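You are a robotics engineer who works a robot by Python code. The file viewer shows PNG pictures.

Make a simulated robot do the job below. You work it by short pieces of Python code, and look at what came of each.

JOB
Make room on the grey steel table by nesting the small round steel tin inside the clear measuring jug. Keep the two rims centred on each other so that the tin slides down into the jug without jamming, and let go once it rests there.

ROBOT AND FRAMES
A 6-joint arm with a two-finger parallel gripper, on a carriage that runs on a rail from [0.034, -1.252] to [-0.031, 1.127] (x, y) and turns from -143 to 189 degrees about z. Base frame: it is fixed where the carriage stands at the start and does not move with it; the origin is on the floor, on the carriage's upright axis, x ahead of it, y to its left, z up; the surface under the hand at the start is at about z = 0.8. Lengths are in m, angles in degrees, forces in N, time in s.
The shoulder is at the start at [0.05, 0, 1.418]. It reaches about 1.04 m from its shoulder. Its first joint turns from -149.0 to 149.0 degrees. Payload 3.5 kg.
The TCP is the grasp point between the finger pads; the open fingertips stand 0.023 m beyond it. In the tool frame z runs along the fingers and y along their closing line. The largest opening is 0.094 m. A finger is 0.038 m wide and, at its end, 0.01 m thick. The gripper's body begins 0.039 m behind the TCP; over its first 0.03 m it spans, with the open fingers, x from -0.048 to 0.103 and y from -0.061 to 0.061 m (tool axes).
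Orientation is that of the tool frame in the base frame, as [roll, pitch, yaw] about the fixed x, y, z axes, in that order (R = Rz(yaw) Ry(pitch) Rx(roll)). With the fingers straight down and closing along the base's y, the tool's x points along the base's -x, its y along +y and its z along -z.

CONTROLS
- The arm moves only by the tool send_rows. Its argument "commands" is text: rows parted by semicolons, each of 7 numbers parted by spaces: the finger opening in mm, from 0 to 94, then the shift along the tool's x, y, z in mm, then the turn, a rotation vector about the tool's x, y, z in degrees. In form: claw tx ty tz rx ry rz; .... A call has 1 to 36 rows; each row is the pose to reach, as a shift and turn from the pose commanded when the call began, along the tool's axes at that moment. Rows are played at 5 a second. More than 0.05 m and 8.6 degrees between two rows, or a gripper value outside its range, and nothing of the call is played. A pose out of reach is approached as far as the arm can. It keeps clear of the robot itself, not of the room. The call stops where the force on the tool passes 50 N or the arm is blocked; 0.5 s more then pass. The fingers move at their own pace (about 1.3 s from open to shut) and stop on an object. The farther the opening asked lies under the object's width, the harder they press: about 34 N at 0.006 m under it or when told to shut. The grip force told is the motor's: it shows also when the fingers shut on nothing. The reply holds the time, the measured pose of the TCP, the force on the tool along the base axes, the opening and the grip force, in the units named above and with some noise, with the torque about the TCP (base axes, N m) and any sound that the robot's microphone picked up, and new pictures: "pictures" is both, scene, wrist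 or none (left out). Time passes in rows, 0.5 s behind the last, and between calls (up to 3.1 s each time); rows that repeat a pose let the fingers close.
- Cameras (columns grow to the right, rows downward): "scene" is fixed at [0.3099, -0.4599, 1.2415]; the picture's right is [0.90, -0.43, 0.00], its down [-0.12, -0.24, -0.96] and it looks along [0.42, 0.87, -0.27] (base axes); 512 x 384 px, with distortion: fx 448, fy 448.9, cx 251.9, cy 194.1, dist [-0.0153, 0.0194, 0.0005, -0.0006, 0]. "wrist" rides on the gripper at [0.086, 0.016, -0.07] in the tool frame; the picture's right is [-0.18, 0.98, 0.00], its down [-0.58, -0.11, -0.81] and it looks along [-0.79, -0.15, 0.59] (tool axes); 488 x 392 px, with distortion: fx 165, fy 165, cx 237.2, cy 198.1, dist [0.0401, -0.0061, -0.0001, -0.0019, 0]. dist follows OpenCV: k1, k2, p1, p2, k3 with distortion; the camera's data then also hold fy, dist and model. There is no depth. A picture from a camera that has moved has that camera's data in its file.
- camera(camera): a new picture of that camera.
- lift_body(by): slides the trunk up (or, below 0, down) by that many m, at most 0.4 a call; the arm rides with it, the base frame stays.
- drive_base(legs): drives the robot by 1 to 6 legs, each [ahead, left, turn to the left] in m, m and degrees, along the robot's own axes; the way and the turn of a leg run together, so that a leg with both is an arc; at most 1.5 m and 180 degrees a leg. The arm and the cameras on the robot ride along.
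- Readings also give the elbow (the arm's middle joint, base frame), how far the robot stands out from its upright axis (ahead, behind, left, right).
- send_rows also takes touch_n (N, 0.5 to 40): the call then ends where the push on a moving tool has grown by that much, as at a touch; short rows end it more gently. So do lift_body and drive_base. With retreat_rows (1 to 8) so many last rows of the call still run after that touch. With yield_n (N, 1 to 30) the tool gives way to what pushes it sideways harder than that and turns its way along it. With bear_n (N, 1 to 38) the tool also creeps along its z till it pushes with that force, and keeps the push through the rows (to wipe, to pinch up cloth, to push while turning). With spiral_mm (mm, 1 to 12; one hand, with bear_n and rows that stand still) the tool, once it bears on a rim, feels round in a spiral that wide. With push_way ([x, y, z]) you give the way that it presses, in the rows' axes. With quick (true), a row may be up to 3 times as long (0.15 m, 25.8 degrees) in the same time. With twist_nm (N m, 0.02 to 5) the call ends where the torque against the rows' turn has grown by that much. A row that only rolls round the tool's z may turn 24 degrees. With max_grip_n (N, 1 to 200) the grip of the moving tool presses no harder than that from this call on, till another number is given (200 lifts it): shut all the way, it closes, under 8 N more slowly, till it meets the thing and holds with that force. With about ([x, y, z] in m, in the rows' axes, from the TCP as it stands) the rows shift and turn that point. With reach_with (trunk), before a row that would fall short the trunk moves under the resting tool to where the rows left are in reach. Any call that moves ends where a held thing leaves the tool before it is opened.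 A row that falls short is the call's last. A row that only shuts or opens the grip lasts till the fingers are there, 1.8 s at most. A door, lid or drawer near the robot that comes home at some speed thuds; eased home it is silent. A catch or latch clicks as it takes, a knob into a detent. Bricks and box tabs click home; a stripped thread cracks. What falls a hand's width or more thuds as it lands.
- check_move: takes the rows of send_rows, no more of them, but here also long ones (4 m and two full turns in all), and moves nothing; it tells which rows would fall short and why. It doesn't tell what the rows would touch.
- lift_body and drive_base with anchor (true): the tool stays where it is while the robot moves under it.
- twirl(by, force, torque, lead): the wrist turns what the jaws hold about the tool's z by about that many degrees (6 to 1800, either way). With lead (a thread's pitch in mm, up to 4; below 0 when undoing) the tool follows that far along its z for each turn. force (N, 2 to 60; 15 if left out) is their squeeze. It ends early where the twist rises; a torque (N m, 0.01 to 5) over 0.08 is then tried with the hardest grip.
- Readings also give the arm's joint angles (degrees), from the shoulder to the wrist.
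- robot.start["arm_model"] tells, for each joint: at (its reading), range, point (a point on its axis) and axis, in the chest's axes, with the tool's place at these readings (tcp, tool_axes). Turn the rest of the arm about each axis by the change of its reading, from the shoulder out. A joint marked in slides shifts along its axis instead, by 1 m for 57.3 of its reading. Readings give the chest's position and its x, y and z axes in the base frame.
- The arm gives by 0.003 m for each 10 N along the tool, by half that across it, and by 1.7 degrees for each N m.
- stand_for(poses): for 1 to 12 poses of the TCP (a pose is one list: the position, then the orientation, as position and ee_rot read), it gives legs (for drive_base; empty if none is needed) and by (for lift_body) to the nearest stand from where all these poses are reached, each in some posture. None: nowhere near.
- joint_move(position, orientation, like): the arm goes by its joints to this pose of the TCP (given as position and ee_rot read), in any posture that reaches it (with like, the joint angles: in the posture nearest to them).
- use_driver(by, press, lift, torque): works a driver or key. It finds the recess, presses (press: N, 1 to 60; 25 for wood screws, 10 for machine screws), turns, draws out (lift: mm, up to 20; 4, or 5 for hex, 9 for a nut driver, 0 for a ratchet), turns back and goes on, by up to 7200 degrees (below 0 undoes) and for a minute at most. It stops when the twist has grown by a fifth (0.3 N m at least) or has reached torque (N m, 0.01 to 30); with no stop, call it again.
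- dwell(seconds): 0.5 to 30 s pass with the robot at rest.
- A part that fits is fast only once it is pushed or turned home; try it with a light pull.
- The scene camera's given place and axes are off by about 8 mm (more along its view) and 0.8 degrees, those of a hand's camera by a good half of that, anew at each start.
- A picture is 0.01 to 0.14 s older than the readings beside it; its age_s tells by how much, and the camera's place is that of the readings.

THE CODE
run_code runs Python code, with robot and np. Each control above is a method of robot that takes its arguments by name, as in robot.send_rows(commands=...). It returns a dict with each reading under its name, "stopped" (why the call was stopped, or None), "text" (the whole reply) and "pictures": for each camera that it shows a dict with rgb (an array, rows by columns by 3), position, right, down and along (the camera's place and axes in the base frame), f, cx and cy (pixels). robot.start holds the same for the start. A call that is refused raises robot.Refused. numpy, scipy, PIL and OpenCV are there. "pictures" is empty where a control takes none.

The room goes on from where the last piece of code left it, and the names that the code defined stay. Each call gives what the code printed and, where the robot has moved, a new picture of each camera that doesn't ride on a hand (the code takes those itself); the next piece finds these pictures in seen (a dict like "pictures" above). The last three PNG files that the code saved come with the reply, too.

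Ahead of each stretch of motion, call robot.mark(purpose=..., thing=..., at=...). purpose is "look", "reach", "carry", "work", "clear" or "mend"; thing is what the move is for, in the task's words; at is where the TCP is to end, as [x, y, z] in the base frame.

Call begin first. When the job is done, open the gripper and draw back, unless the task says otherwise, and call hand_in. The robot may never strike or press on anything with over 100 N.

Request:
begin()

```text
The code runs in /workdir/runs/start0.
clock: 0.0
position: [0.5551, 0.29, 1.2461]
ee_rot: [-180.0, 0.0, 179.9]
ft_force: [-0.3, 0.0, -1.2]
torque: [0.0, -0.01, -0.02]
gripper_width: 0.0941
gripper_force: 0.1
joint angles: [-29.9, 0.0, 5.2, 5.2, 0.0, -90.0, 29.9]
elbow: [0.4686, 0.2412, 1.4176]
trunk travel left (down, up): [-0.943, 0.027]
robot x, y, heading: [0.0001, -0.0017, -0.1]
stands out: [0.606, 0.218, 1.34, 1.465]
chest position: [-0.0, -0.0, 1.4184]
chest axes: [[1.0, 0.0, 0.0], [0.0, 1.0, 0.0], [0.0, 0.0, 1.0]]
at 0 s; pictures: scene
```

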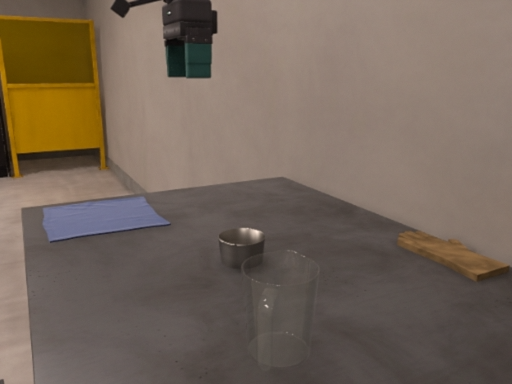

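```python
import numpy as np, cv2
from PIL import Image
print({k:v for k,v in robot.start.items() if k not in('pictures',)})
def save(p,name,s=2,box=None):
    im=Image.fromarray(np.asarray(p['rgb'] if isinstance(p,dict) else p).astype(np.uint8))
    if box: im=im.crop(box)
    im.resize((int(im.width*s),int(im.height*s)),Image.BICUBIC).save(name)
r=robot.camera(camera='wrist'); w0=r['pictures']['wrist']
print({k:v for k,v in w0.items() if k!='rgb'})
r=robot.camera(camera='scene'); s0=r['pictures']['scene']
print({k:v for k,v in s0.items() if k!='rgb'})
save(w0,'w0.png');save(s0,'s0.png',5,(190,200,370,384))
```

```text
{'stopped': None, 'text': 'clock: 0.0\nposition: [0.5551, 0.29, 1.2461]\nee_rot: [-180.0, 0.0, 179.9]\nft_force: [-0.3, 0.0, -1.2]\ntorque: [0.0, -0.01, -0.02]\ngripper_width: 0.0941\ngripper_force: 0.1\njoint angles: [-29.9, 0.0, 5.2, 5.2, 0.0, -90.0, 29.9]\nelbow: [0.4686, 0.2412, 1.4176]\ntrunk travel left (down, up): [-0.943, 0.027]\nrobot x, y, heading: [0.0001, -0.0017, -0.1]\nstands out: [0.606, 0.218, 1.34, 1.465]\nchest position: [-0.0, -0.0, 1.4184]\nchest axes: [[1.0, 0.0, 0.0], [0.0, 1.0, 0.0], [0.0, 0.0, 1.0]]', 'clock': 0.0, 'position': [0.5551, 0.29, 1.2461], 'ee_rot': [-180.0, 0.0, 179.9], 'ft_force': [-0.3, 0.0, -1.2], 'torque': [0.0, -0.01, -0.02], 'gripper_width': 0.0941, 'gripper_force': 0.1, 'joint angles': [-29.9, 0.0, 5.2, 5.2, 0.0, -90.0, 29.9], 'elbow': [0.4686, 0.2412, 1.4176], 'trunk travel left (down, up)': [-0.943, 0.027], 'robot x, y, heading': [0.0001, -0.0017, -0.1], 'stands out': [0.606, 0.218, 1.34, 1.465], 'chest position': [-0.0, -0.0, 1.4184], 'chest axes': [[1.0, 0.0, 0.0], [0.0, 1.0, 0.0], [0.0, 0.0, 1.0]], 'arm_model': {'at': [-29.89, 0.0, 5.23, 5.23, 0.0, -90.0, 29.89], 'range': [[-147.0, 147.0], [0.0, 0.0], [0.0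, 14.0], [0.0, 14.0], [-164.0, 164.0], [-115.0, 115.0], [-172.0, 172.0]], 'point': [[0.05, 0.0, -0.11], [0.05, 0.0, 0.0], [0.3719, 0.185, 0.0], [0.4684, 0.2405, 0.0], [0.4684, 0.2405, 0.0], [0.555, 0.2903, 0.0], [0.555, 0.2903, -0.065]], 'axis': [[0.0, 0.0, -1.0], [0.0, 0.0, 0.0], [0.867, 0.4984, 0.0], [0.867, 0.4984, 0.0], [0.867, 0.4984, 0.0], [0.4984, -0.867, 0.0001], [0.0, -0.0001, -1.0]], 'slides': [False, False, True, True, False, False, False], 'tcp': [0.555, 0.2903, -0.172], 'tool_axes': [[-1.0, -0.0001, 0.0], [-0.0001, 1.0, -0.0001], [0.0, -0.0001, -1.0]]}}
{'position': array([0.4683, 0.3066, 1.3164]), 'right': array([ 0.1831,  0.9831, -0.001 ]), 'down': array([ 0.5819, -0.1076,  0.8061]), 'along': array([ 0.7923, -0.1482, -0.5918]), 'f': 165.0, 'cx': 237.2, 'cy': 198.1, 'fy': 165.0, 'dist': array([ 0.0401, -0.0061, -0.0001, -0.0019,  0.    ]), 'model': 'radial', 'age_s': 0.028}
{'position': array([ 0.3099, -0.4599,  1.2415]), 'right': array([ 0.9022, -0.4312,  0.    ]), 'down': array([-0.1168, -0.2443, -0.9626]), 'along': array([ 0.4151,  0.8685, -0.2707]), 'f': 448.0, 'cx': 251.9, 'cy': 194.1, 'fy': 448.9, 'dist': array([-0.0153,  0.0194,  0.0005, -0.0006,  0.    ]), 'model': 'radial', 'age_s': 0.077}
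at 0 s; pictures: w0.png, s0.png
```

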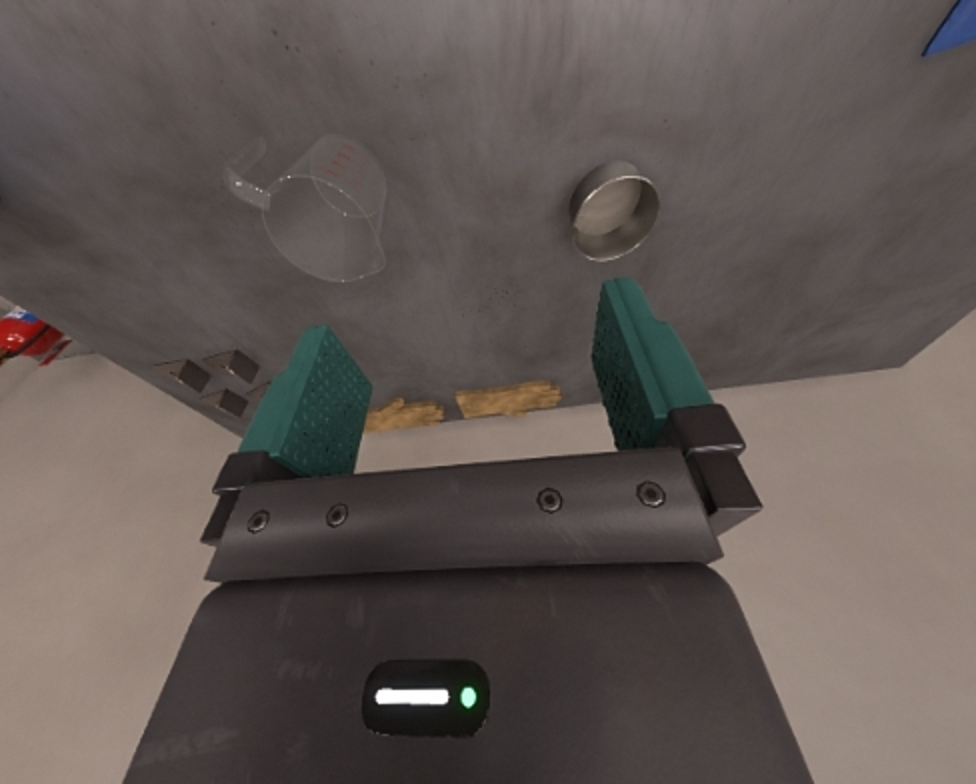

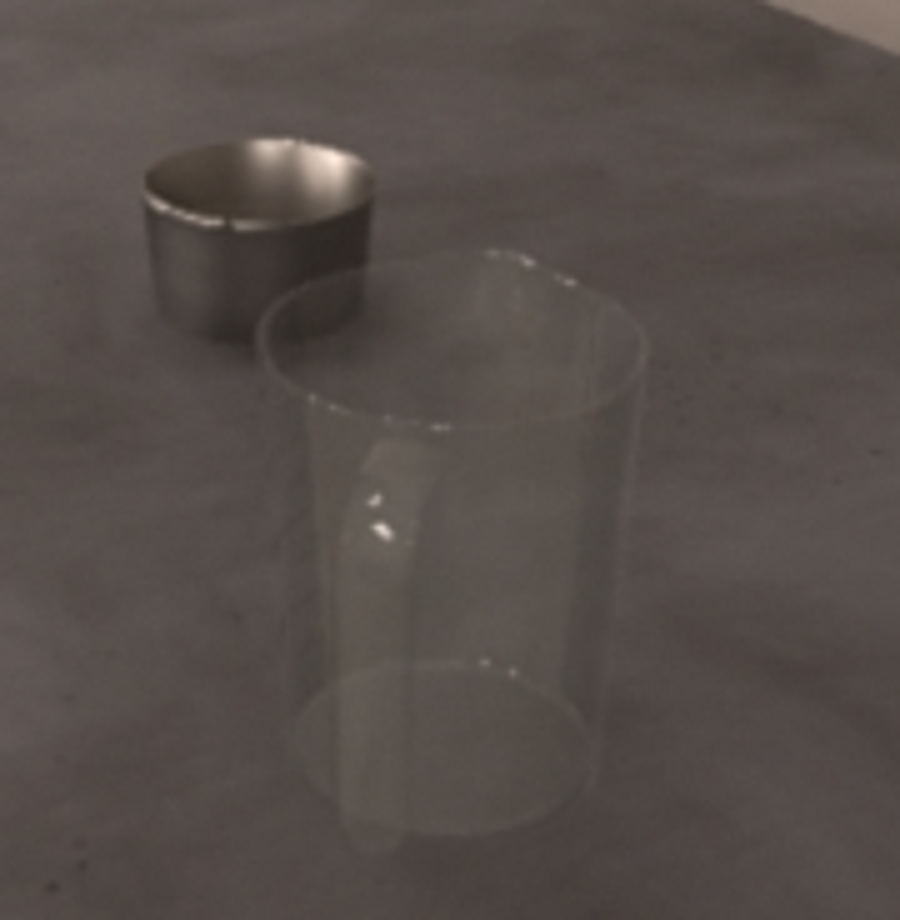

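```python
def avg(cam,n=8):
    ps=[robot.camera(camera=cam)['pictures'][cam] for _ in range(n)]
    p=dict(ps[0]); p['rgb']=np.mean([q['rgb'].astype(float) for q in ps],0)
    for k in('position','right','down','along'): p[k]=np.mean([q[k] for q in ps],0)
    return p
w0=avg('wrist');s0=avg('scene')
def zoom(p,name,box,s=6,lo=None,hi=None,pts=None,grid=True):
    a=p['rgb'][box[1]:box[3],box[0]:box[2]].astype(np.float32)
    if lo is None: lo=np.percentile(a,0.5)
    if hi is None: hi=np.percentile(a,99)
    a=np.clip((a-lo)/(hi-lo),0,1)*255
    a=cv2.resize(a,None,fx=s,fy=s,interpolation=cv2.INTER_CUBIC).clip(0,255).astype(np.uint8).copy()
    T=lambda u,v:(int(round((u-box[0]+.5)*s-.5)),int(round((v-box[1]+.5)*s-.5)))
    if grid:
        for u in range((box[0]+9)//10*10,box[2],10):
            x=T(u,0)[0]; cv2.line(a,(x,0),(x,8),(255,255,0),1); cv2.putText(a,str(u),(x-12,20),0,.4,(255,255,0),1)
        for v in range((box[1]+9)//10*10,box[3],10):
            y=T(0,v)[1]; cv2.line(a,(0,y),(8,y),(255,255,0),1); cv2.putText(a,str(v),(10,y+4),0,.4,(255,255,0),1)
    if pts is not None:
        for P,c in pts:
            for u,v in P:
                if abs(u)<5000 and abs(v)<5000: cv2.circle(a,T(u,v),1,c,-1)
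    Image.fromarray(a).save(name)
zoom(w0,'a.png',(105,55,205,150),10)
zoom(w0,'b.png',(275,70,340,140),12)
zoom(s0,'c.png',(205,220,335,380),7,lo=50,hi=120)
```

```text
at 0 s; pictures: a.png, b.png, c.png
```

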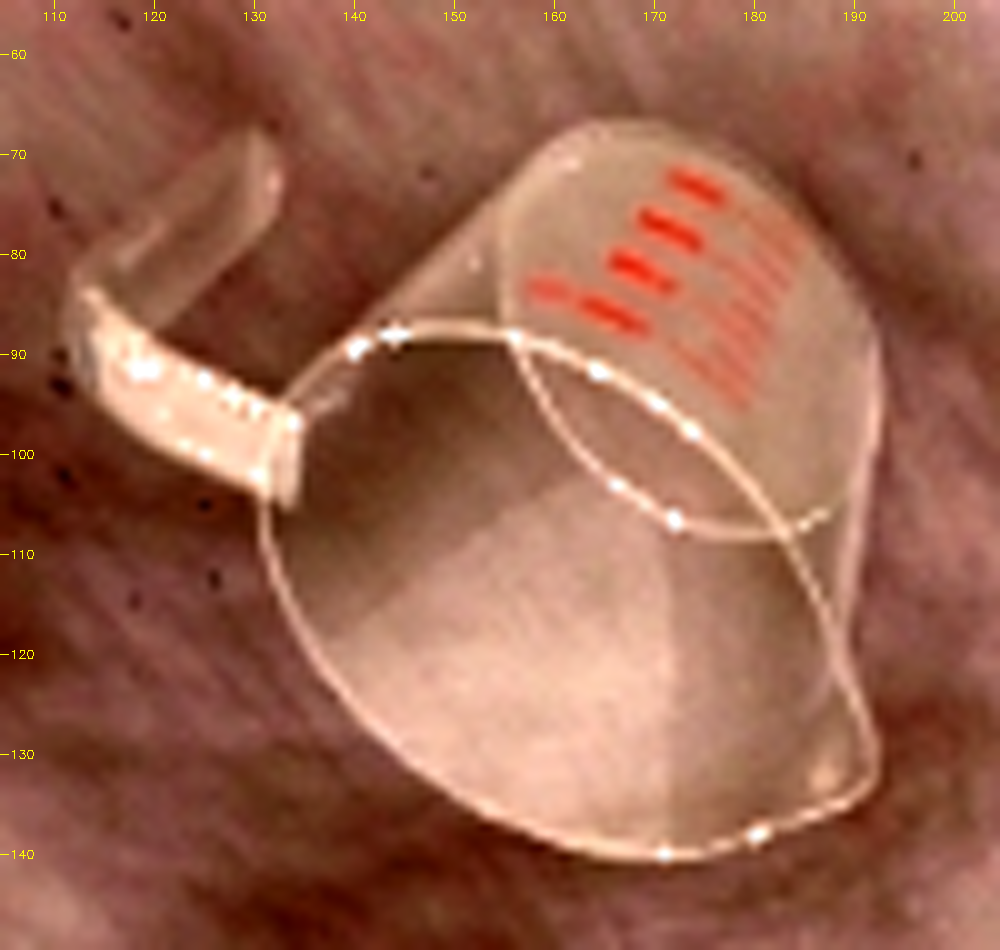

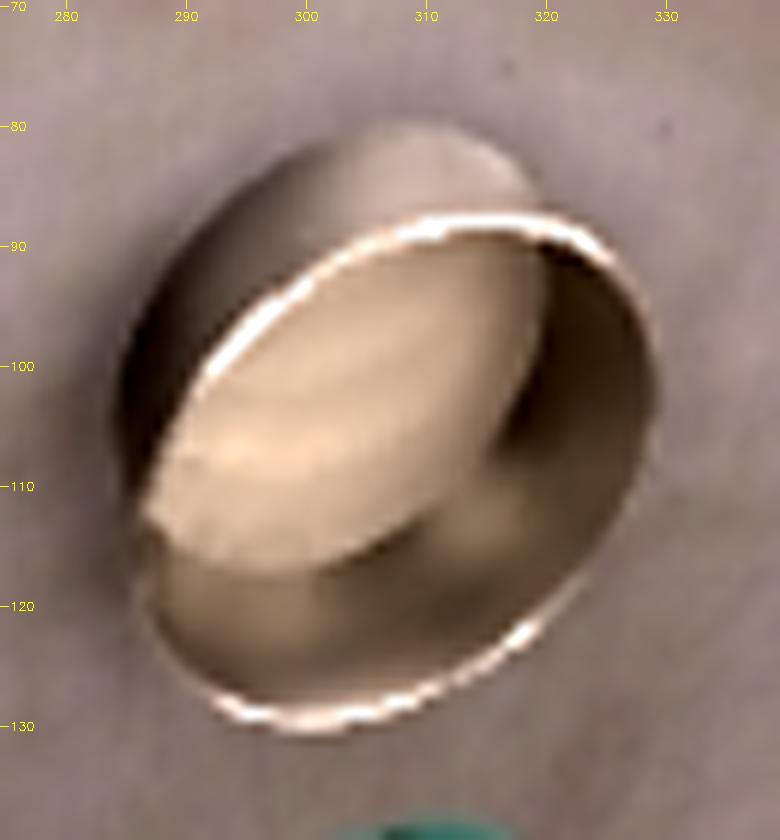

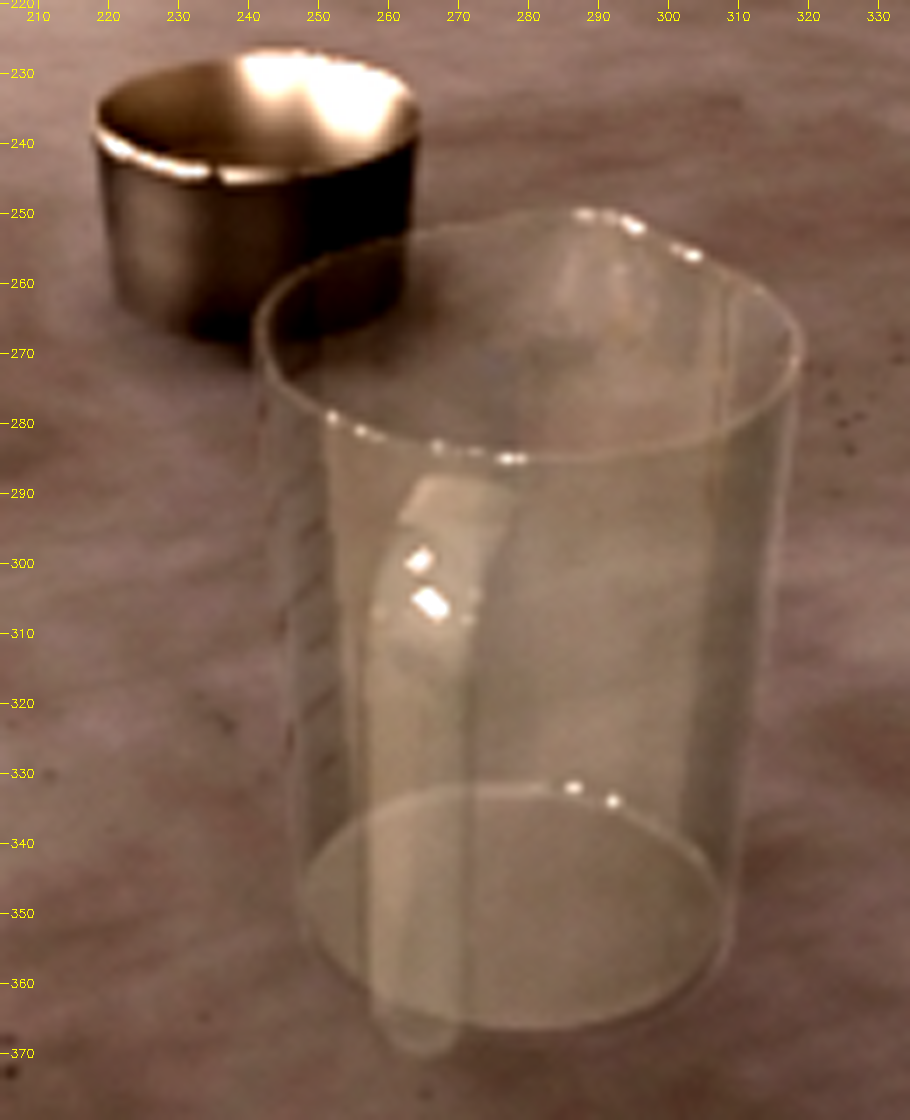

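```python
from scipy.optimize import least_squares
from scipy.spatial.transform import Rotation as Rot
def Kof(p): return np.array([[p['f'],0,p['cx']],[0,p['fy'],p['cy']],[0,0,1.]])
def Rof(p):
    R=np.array([p['right'],p['down'],p['along']]).T
    U,_,V=np.linalg.svd(R); return U@V
def rays(p,uv):
    n=cv2.undistortPointsIter(np.array(uv,float).reshape(-1,1,2),Kof(p),np.array(p['dist']),None,None,(3,50,1e-9)).reshape(-1,2)
    return np.c_[n,np.ones(len(n))]@Rof(p).T
def onz(p,uv,z):
    d=rays(p,uv); return p['position']+d*((z-p['position'][2])/d[:,2])[:,None]
def proj(p,X):
    c=(np.array(X,float).reshape(-1,3)-p['position'])@Rof(p)
    return cv2.projectPoints(c,np.zeros(3),np.zeros(3),Kof(p),np.array(p['dist']))[0].reshape(-1,2)
def circ(x,y,z,r,n=360):
    t=np.linspace(0,2*np.pi,n,endpoint=False); return np.c_[x+r*np.cos(t),y+r*np.sin(t),np.full(n,z)]
def Z(pts,box,s): return (np.array(pts,float)+.5)/s-.5+np.array(box[:2])
def cdist(p,C,uv):
    P=proj(p,C); T=np.roll(P,-1,0)-np.roll(P,1,0); T/=np.linalg.norm(T,axis=1)[:,None]
    D=uv[:,None]-P[None]; i=np.argmin((D**2).sum(2),1); d=uv-P[i]
    return d[:,0]*T[i,1]-d[:,1]*T[i,0]
jw=Z([(356,348),(395,334),(450,328),(515,337),(598,371),(657,403),(692,431),(750,489),(790,545),(665,853),(600,850),(520,830),(450,795),(380,742),(320,670),(280,595),(264,520),(290,405)],(105,55),10)
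jbw=Z([(503,260),(515,337),(555,420),(615,484),(675,519),(740,536),(800,527),(520,200),(570,162)][:7],(105,55),10)
tw=Z([(212,368),(255,320),(300,285),(360,250),(430,228),(490,221),(550,227),(595,247),(635,298),(656,380),(640,480),(590,570),(523,633),(460,676),(400,703),(320,722),(255,716),(225,703),(170,655),(145,590),(150,500),(178,425)],(275,70),12)
tbw=Z([(545,290),(530,370),(490,450),(420,515),(340,560),(270,574),(200,562)],(275,70),12)
tow=Z([(420,120),(490,142),(340,135),(260,175),(190,240),(140,325),(117,410)],(275,70),12)
js=Z([(260,335),(275,298),(320,263),(380,243),(275,378),(332,417),(361,430),(438,446),(510,458),(600,455),(700,437),(760,407),(795,360),(790,325),(755,290)],(205,220),7)
jbs=Z([(330,850),(400,806),(500,788),(573,788),(613,801),(680,838),(722,895),(700,968),(620,1015),(530,1029),(350,975),(305,910)],(205,220),7)
ts=Z([(97,125),(115,148),(150,162),(195,172),(240,176),(300,175),(360,162),(405,138),(418,115),(400,82),(350,60),(290,51),(220,57),(160,73),(115,96)],(205,220),7)
def fit(obs,x0):
    f=lambda q:np.concatenate([cdist(p,circ(*q),uv) for p,uv in obs])
    r=least_squares(f,x0,x_scale=.01,diff_step=1e-4); return r.x.round(4),np.sqrt(np.mean(r.fun**2)).round(2)
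print('jug rim',fit([(w0,jw),(s0,js)],[.6,.1,.95,.06]))
print('jug bot',fit([(w0,jbw),(s0,jbs)],[.6,.1,.8,.05]))
print('tin rim',fit([(w0,tw),(s0,ts)],[.65,.35,.85,.05]))
for z in(.79,.8,.81):
    for nm,p,uv in(('tbw',w0,tbw),('tow',w0,tow),('jbw',w0,jbw),('jbs',s0,jbs)):
        X=onz(p,uv,z); A=np.c_[2*X[:,:2],np.ones(len(X))]; c=np.linalg.lstsq(A,(X[:,:2]**2).sum(1),rcond=None)[0]
        print(z,nm,c[:2].round(4),np.sqrt(c[2]+c[0]**2+c[1]**2).round(4))
```

```text
jug rim (array([0.6291, 0.0999, 0.9428, 0.0585]), np.float64(1.3))
jug bot (array([0.6269, 0.0999, 0.798 , 0.049 ]), np.float64(0.92))
tin rim (array([0.7229, 0.451 , 0.8582, 0.0541]), np.float64(0.83))
0.79 tbw [0.7294 0.4527] 0.0492
0.79 tow [0.729  0.4538] 0.0516
0.79 jbw [0.6346 0.095 ] 0.0492
0.79 jbs [0.6314 0.1101] 0.049
0.8 tbw [0.7244 0.4499] 0.0482
0.8 tow [0.724 0.451] 0.0506
0.8 jbw [0.6314 0.099 ] 0.0483
0.8 jbs [0.6243 0.0974] 0.0479
0.81 tbw [0.7194 0.4472] 0.0473
0.81 tow [0.7191 0.4482] 0.0496
0.81 jbw [0.6283 0.103 ] 0.0473
0.81 jbs [0.6171 0.0848] 0.0468
at 0 s; pictures: none, as the robot has not moved
```

```python
zoom(s0,'a.png',(105,0,230,90),8,lo=0,hi=150)
zoom(w0,'b.png',(285,130,390,290),6,lo=0,hi=170)
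zoom(w0,'c.png',(90,150,200,300),6,lo=0,hi=170)
```

```text
at 0 s; pictures: a.png, b.png, c.png
```

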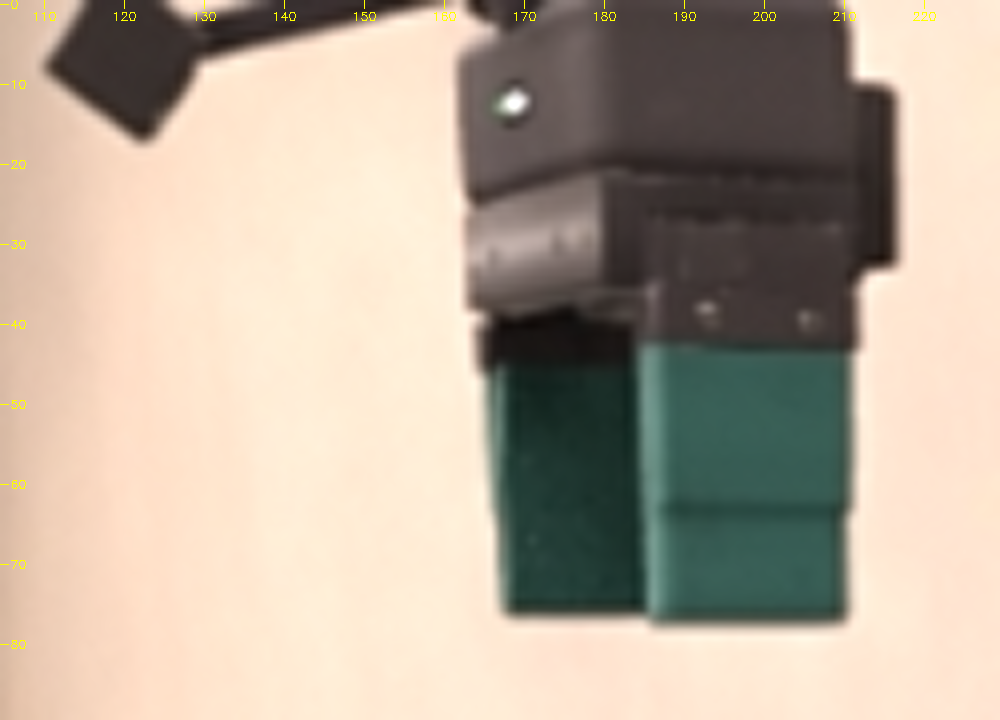

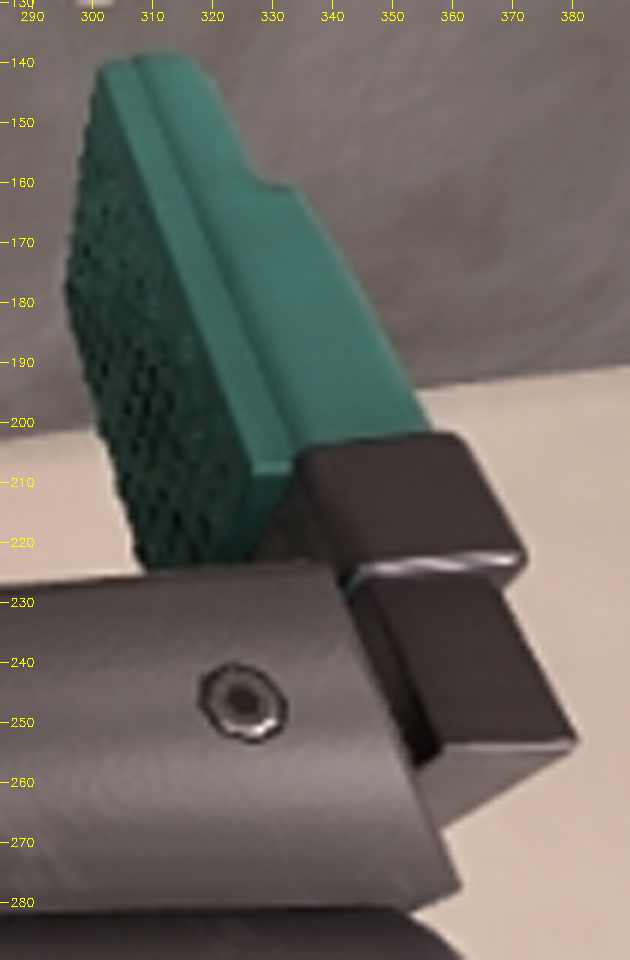

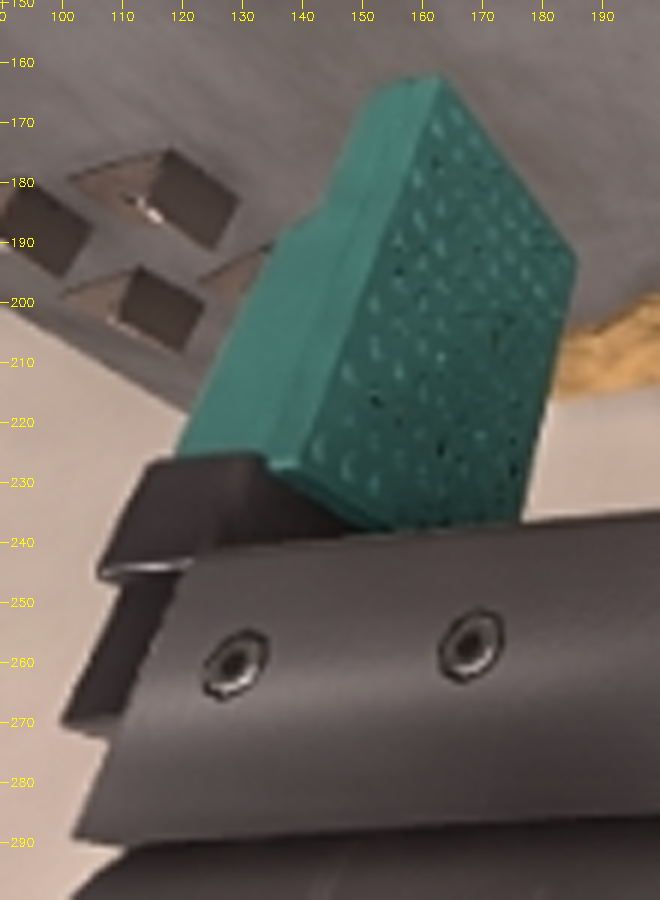

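```python
st=robot.start
Rt=Rot.from_euler('xyz',st['ee_rot'],degrees=True).as_matrix(); pt=np.array(st['position'])
def totool(p,uv,ax,val):
    o=Rt.T@(p['position']-pt); d=rays(p,uv)@Rt
    return o+d*((val-o[ax])/d[:,ax])[:,None]
R1=Z([(100,65),(130,57),(195,56),(255,182),(297,187),(432,430),(253,470),(300,445),(462,435),(527,562),(578,742)],(285,130),6)
L1=Z([(440,76),(375,90),(322,208),(285,232),(175,455),(296,468),(148,465),(97,575)],(90,150),6)
print((totool(w0,R1,0,.019)*1000).round(1)); print((totool(w0,L1,0,.019)*1000).round(1))
print((totool(w0,Z([(66,290)],(285,130),6),0,-.019)*1000).round(1),(totool(w0,Z([(578,262)],(90,150),6),0,-.019)*1000).round(1))
print((totool(s0,Z([(660,624),(847,622),(660,510),(850,510),(660,345),(855,350),(660,285),(860,280)],(105,0),8),1,-.059)*1000).round(1))
def adj(p,d):
    q=dict(p); R=Rof(p); R2=R@Rot.from_rotvec(d[3:]).as_matrix()
    q['position']=p['position']+R@d[:3]; q['right'],q['down'],q['along']=R2.T; return q
def F(q):
    W=adj(w0,q[:6]); S=adj(s0,q[6:12])
    jx,jy,jz,jr,jrb,tx,ty,tz,tr,trb,tro,z0=q[12:]
    r=[cdist(W,circ(jx,jy,jz,jr),jw),cdist(S,circ(jx,jy,jz,jr),js),cdist(W,circ(jx,jy,z0+.004,jrb),jbw),cdist(S,circ(jx,jy,z0+.004,jrb),jbs),
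       cdist(W,circ(tx,ty,tz,tr),tw),cdist(S,circ(tx,ty,tz,tr),ts),cdist(W,circ(tx,ty,z0+.002,trb),tbw),cdist(W,circ(tx,ty,z0+.001,tro),tow)]
    return np.r_[np.concatenate(r)/.3,q[:3]/.003,q[3:6]/np.radians(.3),q[6:9]/.006,q[9:12]/np.radians(.5)]
x0=np.r_[np.zeros(12),.629,.1,.943,.0585,.049,.723,.451,.858,.054,.048,.05,.8]
def lsq(F,x0):
    def J(x):
        f=F(x); return np.array([(F(x+1e-6*e)-f)/1e-6 for e in np.eye(len(x))]).T
    r=least_squares(F,x0,jac=J,x_scale=.01); sd=np.sqrt(np.diag(np.linalg.inv(r.jac.T@r.jac)))
    return r,sd
r,sd=lsq(F,x0); q0=r.x
print(r.x[:12].round(4)); 
for n,a,b in zip('jx,jy,jz,jr,jrb,tx,ty,tz,tr,trb,tro,z0'.split(','),r.x[12:],sd[12:]): print(n,round(a,4),round(b,4))
print(np.sqrt(np.mean(r.fun**2)))
```

```text
[[ 19.   44.1  19.2]
 [ 19.   47.1  19.7]
 [ 19.   52.9  18.2]
 [ 19.   53.   -0.7]
 [ 19.   56.   -2.1]
 [ 19.   56.6 -28.3]
 [ 19.   44.1 -30.3]
 [ 19.   47.8 -28.6]
 [ 19.   58.3 -29. ]
 [ 19.   58.  -39.1]
 [ 19.   55.5 -50.6]]
[[ 19.  -48.4  18.1]
 [ 19.  -56.2  17.2]
 [ 19.  -56.3  -0.9]
 [ 19.  -59.4  -3.7]
 [ 19.  -59.8 -29.2]
 [ 19.  -47.3 -31.7]
 [ 19.  -62.  -29.9]
 [ 19.  -61.6 -39.8]]
[[-19.   45.1  22.7]] [[-19.  -49.4  20.2]]
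[[ 26.4 -59.   18.8]
 [-12.2 -59.   18.8]
 [ 25.6 -59.   -2.4]
 [-13.3 -59.   -2.6]
 [ 24.3 -59.  -32.6]
 [-15.2 -59.  -32.6]
 [ 23.9 -59.  -43.5]
 [-16.5 -59.  -45.5]]
[-0.     -0.0003 -0.0013 -0.0003  0.0046  0.008   0.0047  0.0015  0.0019
 -0.004   0.0044  0.0027]
jx 0.634 0.0034
jy 0.1 0.003
jz 0.9367 0.0043
jr 0.0598 0.0005
jrb 0.0486 0.0005
tx 0.7317 0.0043
ty 0.4592 0.0043
tz 0.8473 0.0052
tr 0.0557 0.0006
trb 0.0491 0.0007
tro 0.0523 0.0008
z0 0.7865 0.0053
0.9052403639025832
at 0 s; pictures: none, as the robot has not moved
```

```python
def rel(P,p0,R0): return R0.T@(np.array(P)-p0)*1000
for P in([.728,.455,1.0],[.728,.455,.84],[.632,.1,.9]):
    d=rel(P,pt,Rt); print(robot.check_move(commands=f"55 {d[0]:.1f} {d[1]:.1f} {d[2]:.1f} 0 0 0")['text'])
# body size
B=Z([(330,565),(462,885)],(285,130),6); B2=Z([(198,558),(72,835)],(90,150),6)
for x in(.03,.035,.04): print((totool(w0,np.r_[B,B2,[[358,283],[103,297]]],0,x)*1000).round(1))
print((totool(s0,Z([(600,285),(600,175),(850,175),(850,20),(897,90),(897,262),(143,143),(45,68)],(105,0),8),1,-.037)*1000).round(1))
```

```text
would fall short: row 1 (row 1: the arm can't take that pose from this posture; short by 0.342 m and 0.0 degrees; no clear posture reaches the last pose from here; with reach_with the robot looks for a place from which the rows are in reach)
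would fall short: row 1 (row 1: the arm can't take that pose from this posture; short by 0.47 m and 0.0 degrees; no clear posture reaches the last pose from here; with reach_with the robot looks for a place from which the rows are in reach)
would fall short: row 1 (row 1: the arm can't take that pose from this posture; short by 0.401 m and 0.0 degrees; no clear posture reaches the last pose from here; with reach_with the robot looks for a place from which the rows are in reach)
[[ 30.   41.6 -43.5]
 [ 30.   41.5 -60.1]
 [ 30.  -41.7 -44.2]
 [ 30.  -41.9 -60.6]
 [ 30.   40.  -61.5]
 [ 30.  -39.9 -63.1]]
[[ 35.   39.4 -45.8]
 [ 35.   39.3 -61. ]
 [ 35.  -36.6 -46.5]
 [ 35.  -36.7 -61.5]
 [ 35.   37.9 -62.3]
 [ 35.  -35.  -63.8]]
[[ 40.   37.2 -48.2]
 [ 40.   37.1 -61.9]
 [ 40.  -31.5 -48.8]
 [ 40.  -31.6 -62.3]
 [ 40.   35.9 -63.1]
 [ 40.  -30.  -64.4]]
[[ 29.  -37.  -44.6]
 [ 28.2 -37.  -64.8]
 [-23.2 -37.  -66.8]
 [-23.9 -37.  -95.5]
 [-33.6 -37.  -83.1]
 [-32.8 -37.  -50.8]
 [114.3 -37.  -66.8]
 [130.7 -37.  -78.8]]
at 0 s; pictures: scene
```

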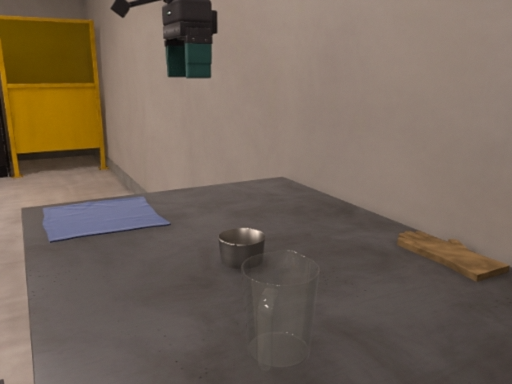

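```python
for P in([.728,.455,1.2461],[.728,.455,1.236],[.728,.455,1.216],[.728,.455,1.18],[.728,.455,1.14],[.632,.1,1.2461],[.5551,.29,1.236],[.5551,.29,1.216],[.5551,.29,1.196],[.5551,.29,1.16],[.5551,.29,1.1]):
    d=rel(P,pt,Rt); print(P,robot.check_move(commands=f"55 {d[0]:.1f} {d[1]:.1f} {d[2]:.1f} 0 0 0")['text'])
d=rel([.728,.455,1.0],pt,Rt)
print(robot.check_move(commands=';'.join(f"55 {d[0]*k:.1f} {d[1]*k:.1f} {d[2]*k:.1f} 0 0 0" for k in np.linspace(0,1,25)[1:]))['text'])
for z in(1.0,.85):
    print(robot.stand_for(poses=[[.728,.455,z,-180,0,180],[.632,.1,z,-180,0,180]]))
```

```text
[0.728, 0.455, 1.2461] every row is in reach
[0.728, 0.455, 1.236] would fall short: row 1 (row 1: the arm can't take that pose from this posture; short by 0.168 m and 0.0 degrees; no clear posture reaches the last pose from here; with reach_with the robot looks for a place from which the rows are in reach)
[0.728, 0.455, 1.216] would fall short: row 1 (row 1: the arm can't take that pose from this posture; short by 0.229 m and 0.0 degrees; no clear posture reaches the last pose from here; with reach_with the robot looks for a place from which the rows are in reach)
[0.728, 0.455, 1.18] would fall short: row 1 (row 1: the arm can't take that pose from this posture; short by 0.244 m and 0.0 degrees; no clear posture reaches the last pose from here; with reach_with the robot looks for a place from which the rows are in reach)
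[0.728, 0.455, 1.14] would fall short: row 1 (row 1: the arm can't take that pose from this posture; short by 0.259 m and 0.0 degrees; no clear posture reaches the last pose from here; with reach_with the robot looks for a place from which the rows are in reach)
[0.632, 0.1, 1.2461] every row is in reach
[0.5551, 0.29, 1.236] would fall short: row 1 (row 1: the arm can't take that pose from this posture; short by 0.01 m and 0.0 degrees; no clear posture reaches the last pose from here; with reach_with the robot looks for a place from which the rows are in reach)
[0.5551, 0.29, 1.216] would fall short: row 1 (row 1: the arm can't take that pose from this posture; short by 0.03 m and 0.0 degrees; no clear posture reaches the last pose from here; with reach_with the robot looks for a place from which the rows are in reach)
[0.5551, 0.29, 1.196] would fall short: row 1 (row 1: the arm can't take that pose from this posture; short by 0.05 m and 0.0 degrees; the last pose is in reach with the trunk moved by -0.05 m; with reach_with the robot looks for a place from which the rows are in reach)
[0.5551, 0.29, 1.16] would fall short: row 1 (row 1: the arm can't take that pose from this posture; short by 0.086 m and 0.0 degrees; no clear posture reaches the last pose from here; with reach_with the robot looks for a place from which the rows are in reach)
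[0.5551, 0.29, 1.1] would fall short: row 1 (row 1: the arm can't take that pose from this posture; short by 0.146 m and 0.0 degrees; no clear posture reaches the last pose from here; with reach_with the robot looks for a place from which the rows are in reach)
would fall short: row 1, 2, 3, 4, 5, 6, 7, 8, 9, 10, 11, 12, 13, 14, 15, 16, 17, 18, 19, 20, 21, 22, 23, 24 (row 1: the arm can't take that pose from this posture; short by 0.013 m and 0.0 degrees; no clear posture reaches the last pose from here; with reach_with the robot looks for a place from which the rows are in reach)
{'stopped': None, 'text': 'legs: None\nby: None', 'legs': None, 'by': None, 'pictures': {}}
{'stopped': None, 'text': 'legs: None\nby: None', 'legs': None, 'by': None, 'pictures': {}}
at 0 s; pictures: scene
```

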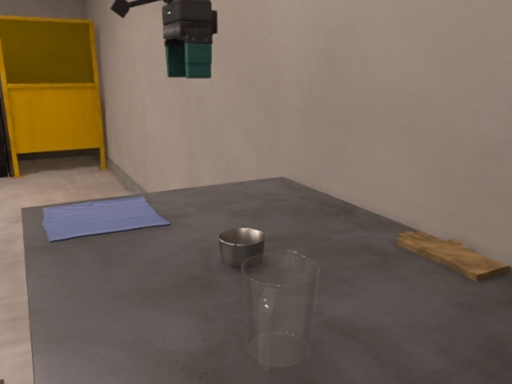

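```python
last=dict(robot.start)
def show(r):
    global last; last=r
    print({k:r.get(k) for k in('stopped','clock','position','ee_rot','ft_force','torque','gripper_width','gripper_force')})
def level(dx,dy,g,n,g0=None,**kw):
    R0=Rot.from_euler('z',last['ee_rot'][2],degrees=True).as_matrix()@np.diag([1,-1,-1.])
    d=R0.T@np.array([dx,dy,0])*1000
    rows=[]
    for t in np.linspace(0,1,n+1)[1:]:
        k=t*t*(3-2*t); gg=g if g0 is None else g0+(g-g0)*t
        rows.append(f"{gg:.1f} {d[0]*k:.2f} {d[1]*k:.2f} 0 0 0 0")
    r=robot.send_rows(commands=';'.join(rows),**kw); show(r); return r
views=[(w0,s0,dict(last))]
def snap():
    w=avg('wrist'); s=avg('scene'); views.append((w,s,dict(last))); return w,s
robot.mark(purpose='reach',thing='small round steel tin',at=[.728,.458,.84])
level(.728-pt[0],.458-pt[1],56,10)
w1,s1=snap(); save(w1,'a.png'); zoom(w1,'b.png',(195,55,265,120),12)
print(last['text'])
```

```text
{'stopped': None, 'clock': 2.5, 'position': [0.7298, 0.459, 1.2452], 'ee_rot': [-180.0, 0.0, 179.9], 'ft_force': [-0.2, -1.1, -0.6], 'torque': [-0.03, 0.04, -0.02], 'gripper_width': 0.0561, 'gripper_force': 0.0}
clock: 2.5
position: [0.7298, 0.459, 1.2452]
ee_rot: [-180.0, 0.0, 179.9]
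ft_force: [-0.2, -1.1, -0.6]
torque: [-0.03, 0.04, -0.02]
gripper_width: 0.0561
gripper_force: 0.0
joint angles: [-34.0, 0.0, 12.0, 12.0, 0.0, -90.0, 34.0]
elbow: [0.6468, 0.3999, 1.417]
joints allow a turn about the tool's z of: [130.0, -200.0]
trunk travel left (down, up): [-0.943, 0.027]
robot x, y, heading: [0.0001, -0.0017, -0.1]
stands out: [0.78, 0.219, 1.34, 1.465]
chest position: [-0.0, -0.0, 1.4184]
chest axes: [[1.0, 0.0, 0.0], [0.0, 1.0, 0.0], [0.0, 0.0, 1.0]]
at 3 s; pictures: scene, a.png, b.png
```

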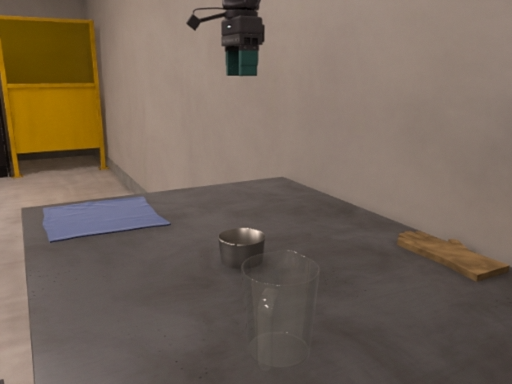

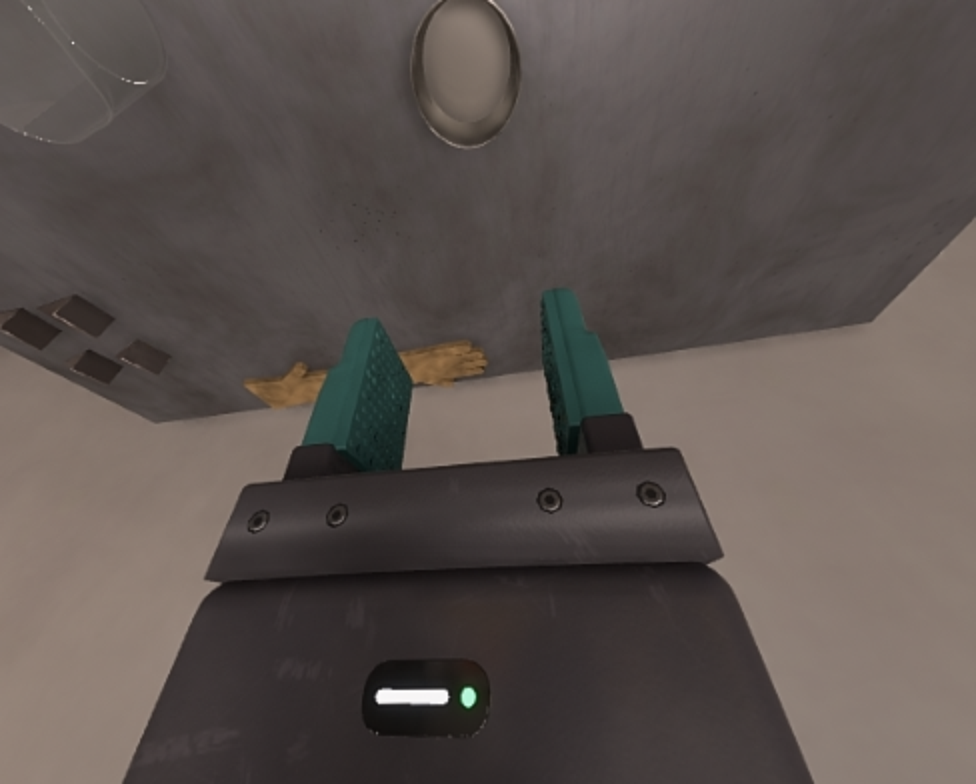

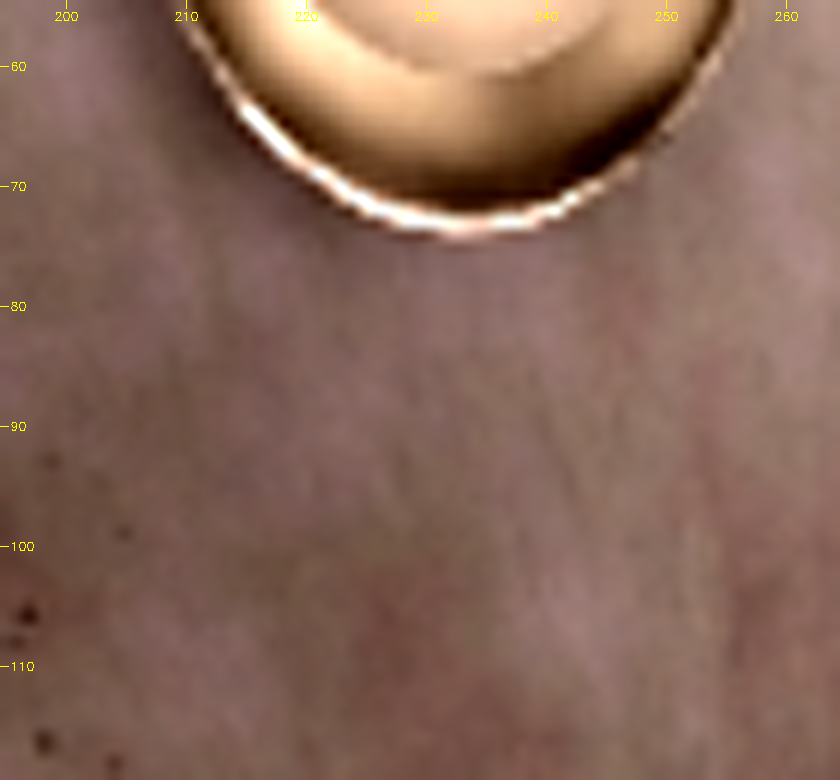

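```python
print(w1['position'])
r=robot.lift_body(by=-0.345); show(r)
w2,s2=snap(); print(w2['position']); save(w2,'a.png'); zoom(s2,'b.png',(180,140,330,300),6,lo=10,hi=170); zoom(w1,'c.png',(195,0,270,80),12)
print(r['text'])
```

```text
[0.6418 0.4739 1.3153]
{'stopped': None, 'clock': 7.0, 'position': [0.7284, 0.4577, 0.9009], 'ee_rot': [-180.0, 0.0, 179.9], 'ft_force': [0.0, 0.2, 0.0], 'torque': [-0.01, -0.02, 0.01], 'gripper_width': 0.0561, 'gripper_force': 0.1}
[0.6434 0.4744 0.9712]
clock: 7.0
position: [0.7284, 0.4577, 0.9009]
ee_rot: [-180.0, 0.0, 179.9]
ft_force: [0.0, 0.2, 0.0]
torque: [-0.01, -0.02, 0.01]
gripper_width: 0.0561
gripper_force: 0.1
joint angles: [-34.0, 0.0, 12.0, 12.0, 0.0, -90.0, 34.0]
elbow: [0.6451, 0.4028, 1.0719]
trunk travel left (down, up): [-0.598, 0.372]
robot x, y, heading: [0.0001, -0.0017, -0.1]
stands out: [0.78, 0.218, 1.34, 1.465]
chest position: [-0.0001, 0.001, 1.0738]
chest axes: [[1.0, 0.0, 0.0], [0.0, 1.0, 0.0], [0.0, 0.0, 1.0]]
at 7 s; pictures: scene, a.png, b.png, c.png
```

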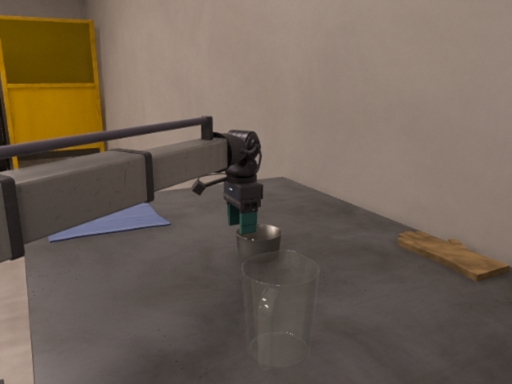

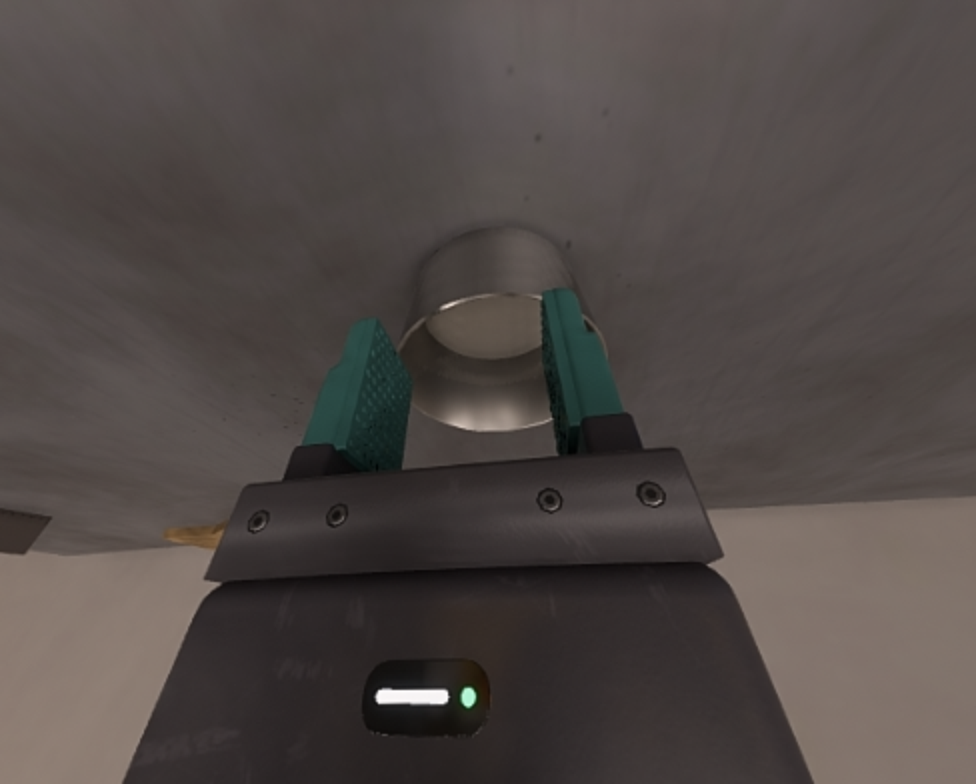

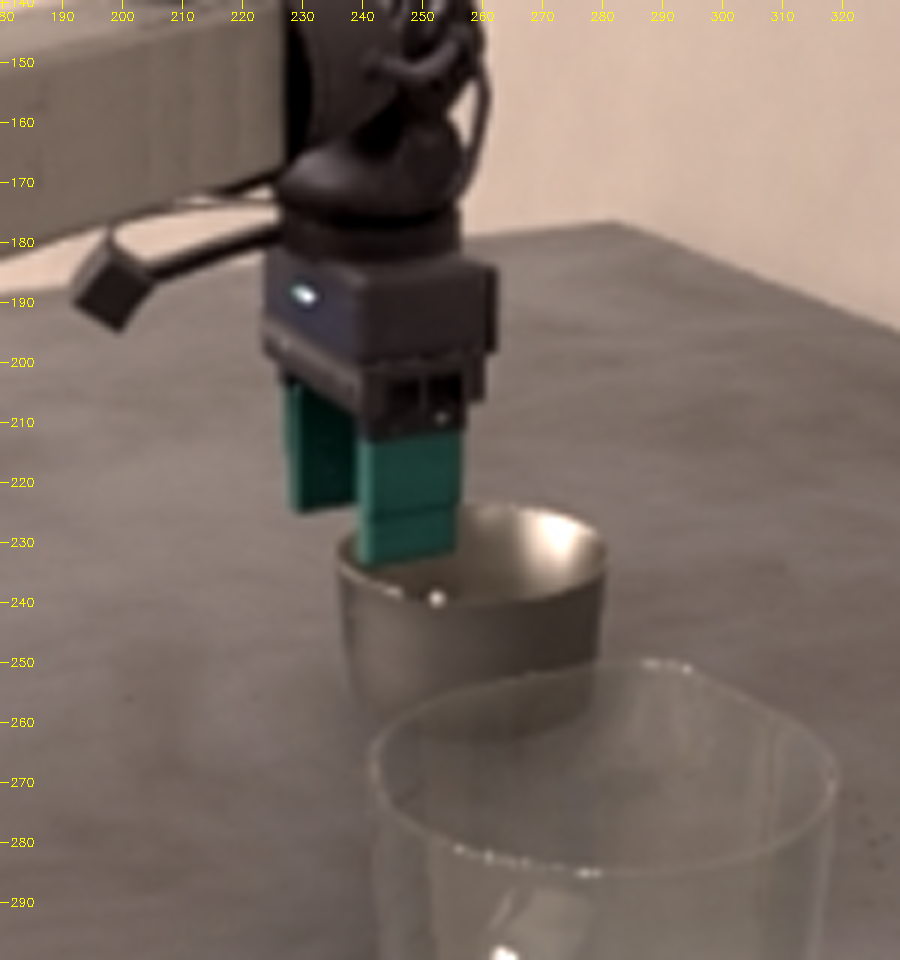

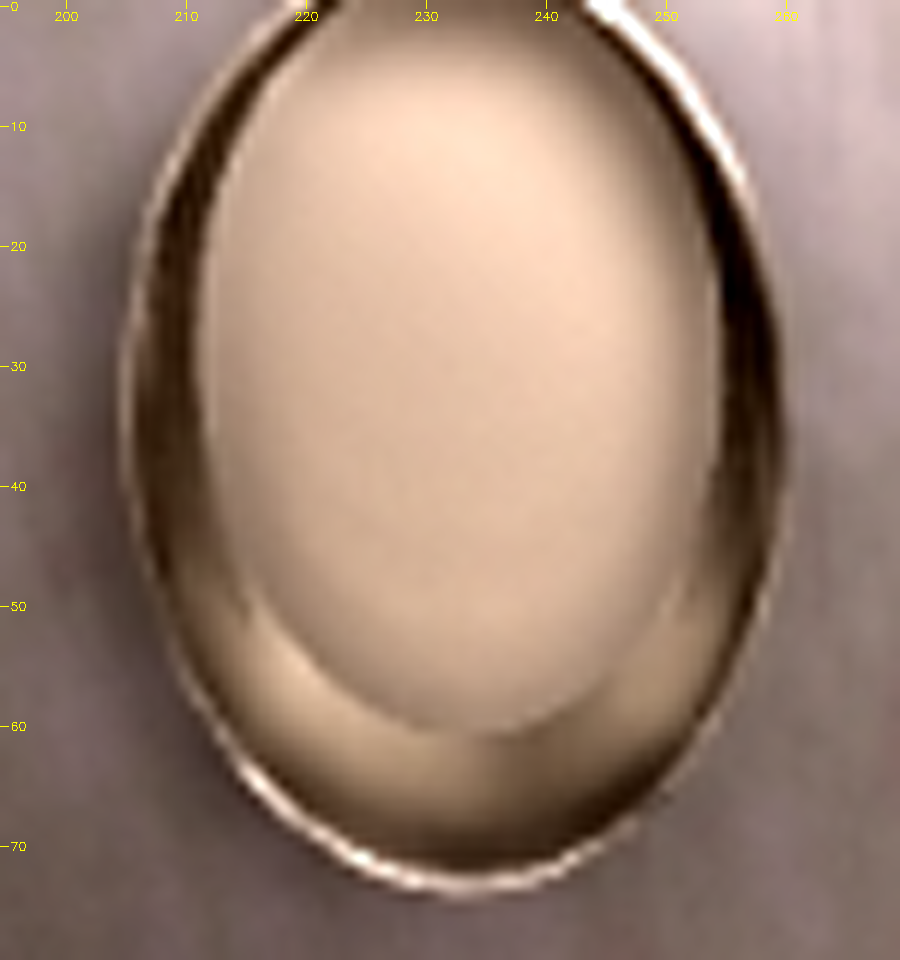

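```python
for i in range(3):
    r=robot.camera(camera='wrist'); print(r['text'][:200].replace('\n',' | '), r['pictures']['wrist']['position'])
w2b=avg('wrist'); s2b=avg('scene')
print(np.abs(w2b['rgb']-w2['rgb']).max(),np.abs(s2b['rgb']-s2['rgb']).max())
zoom(w2b,'a.png',(185,100,315,230),8,lo=30,hi=160)
zoom(s2b,'b.png',(220,205,295,275),13,lo=30,hi=170)
d=np.clip(128+4*(s2b['rgb']-s0['rgb']),0,255); save(d,'c.png',2)
```

```text
taken [0.6434 0.4744 0.9712]
taken [0.6434 0.4744 0.9712]
taken [0.6434 0.4744 0.9712]
13.5 1.875
at 7 s; pictures: a.png, b.png, c.png
```

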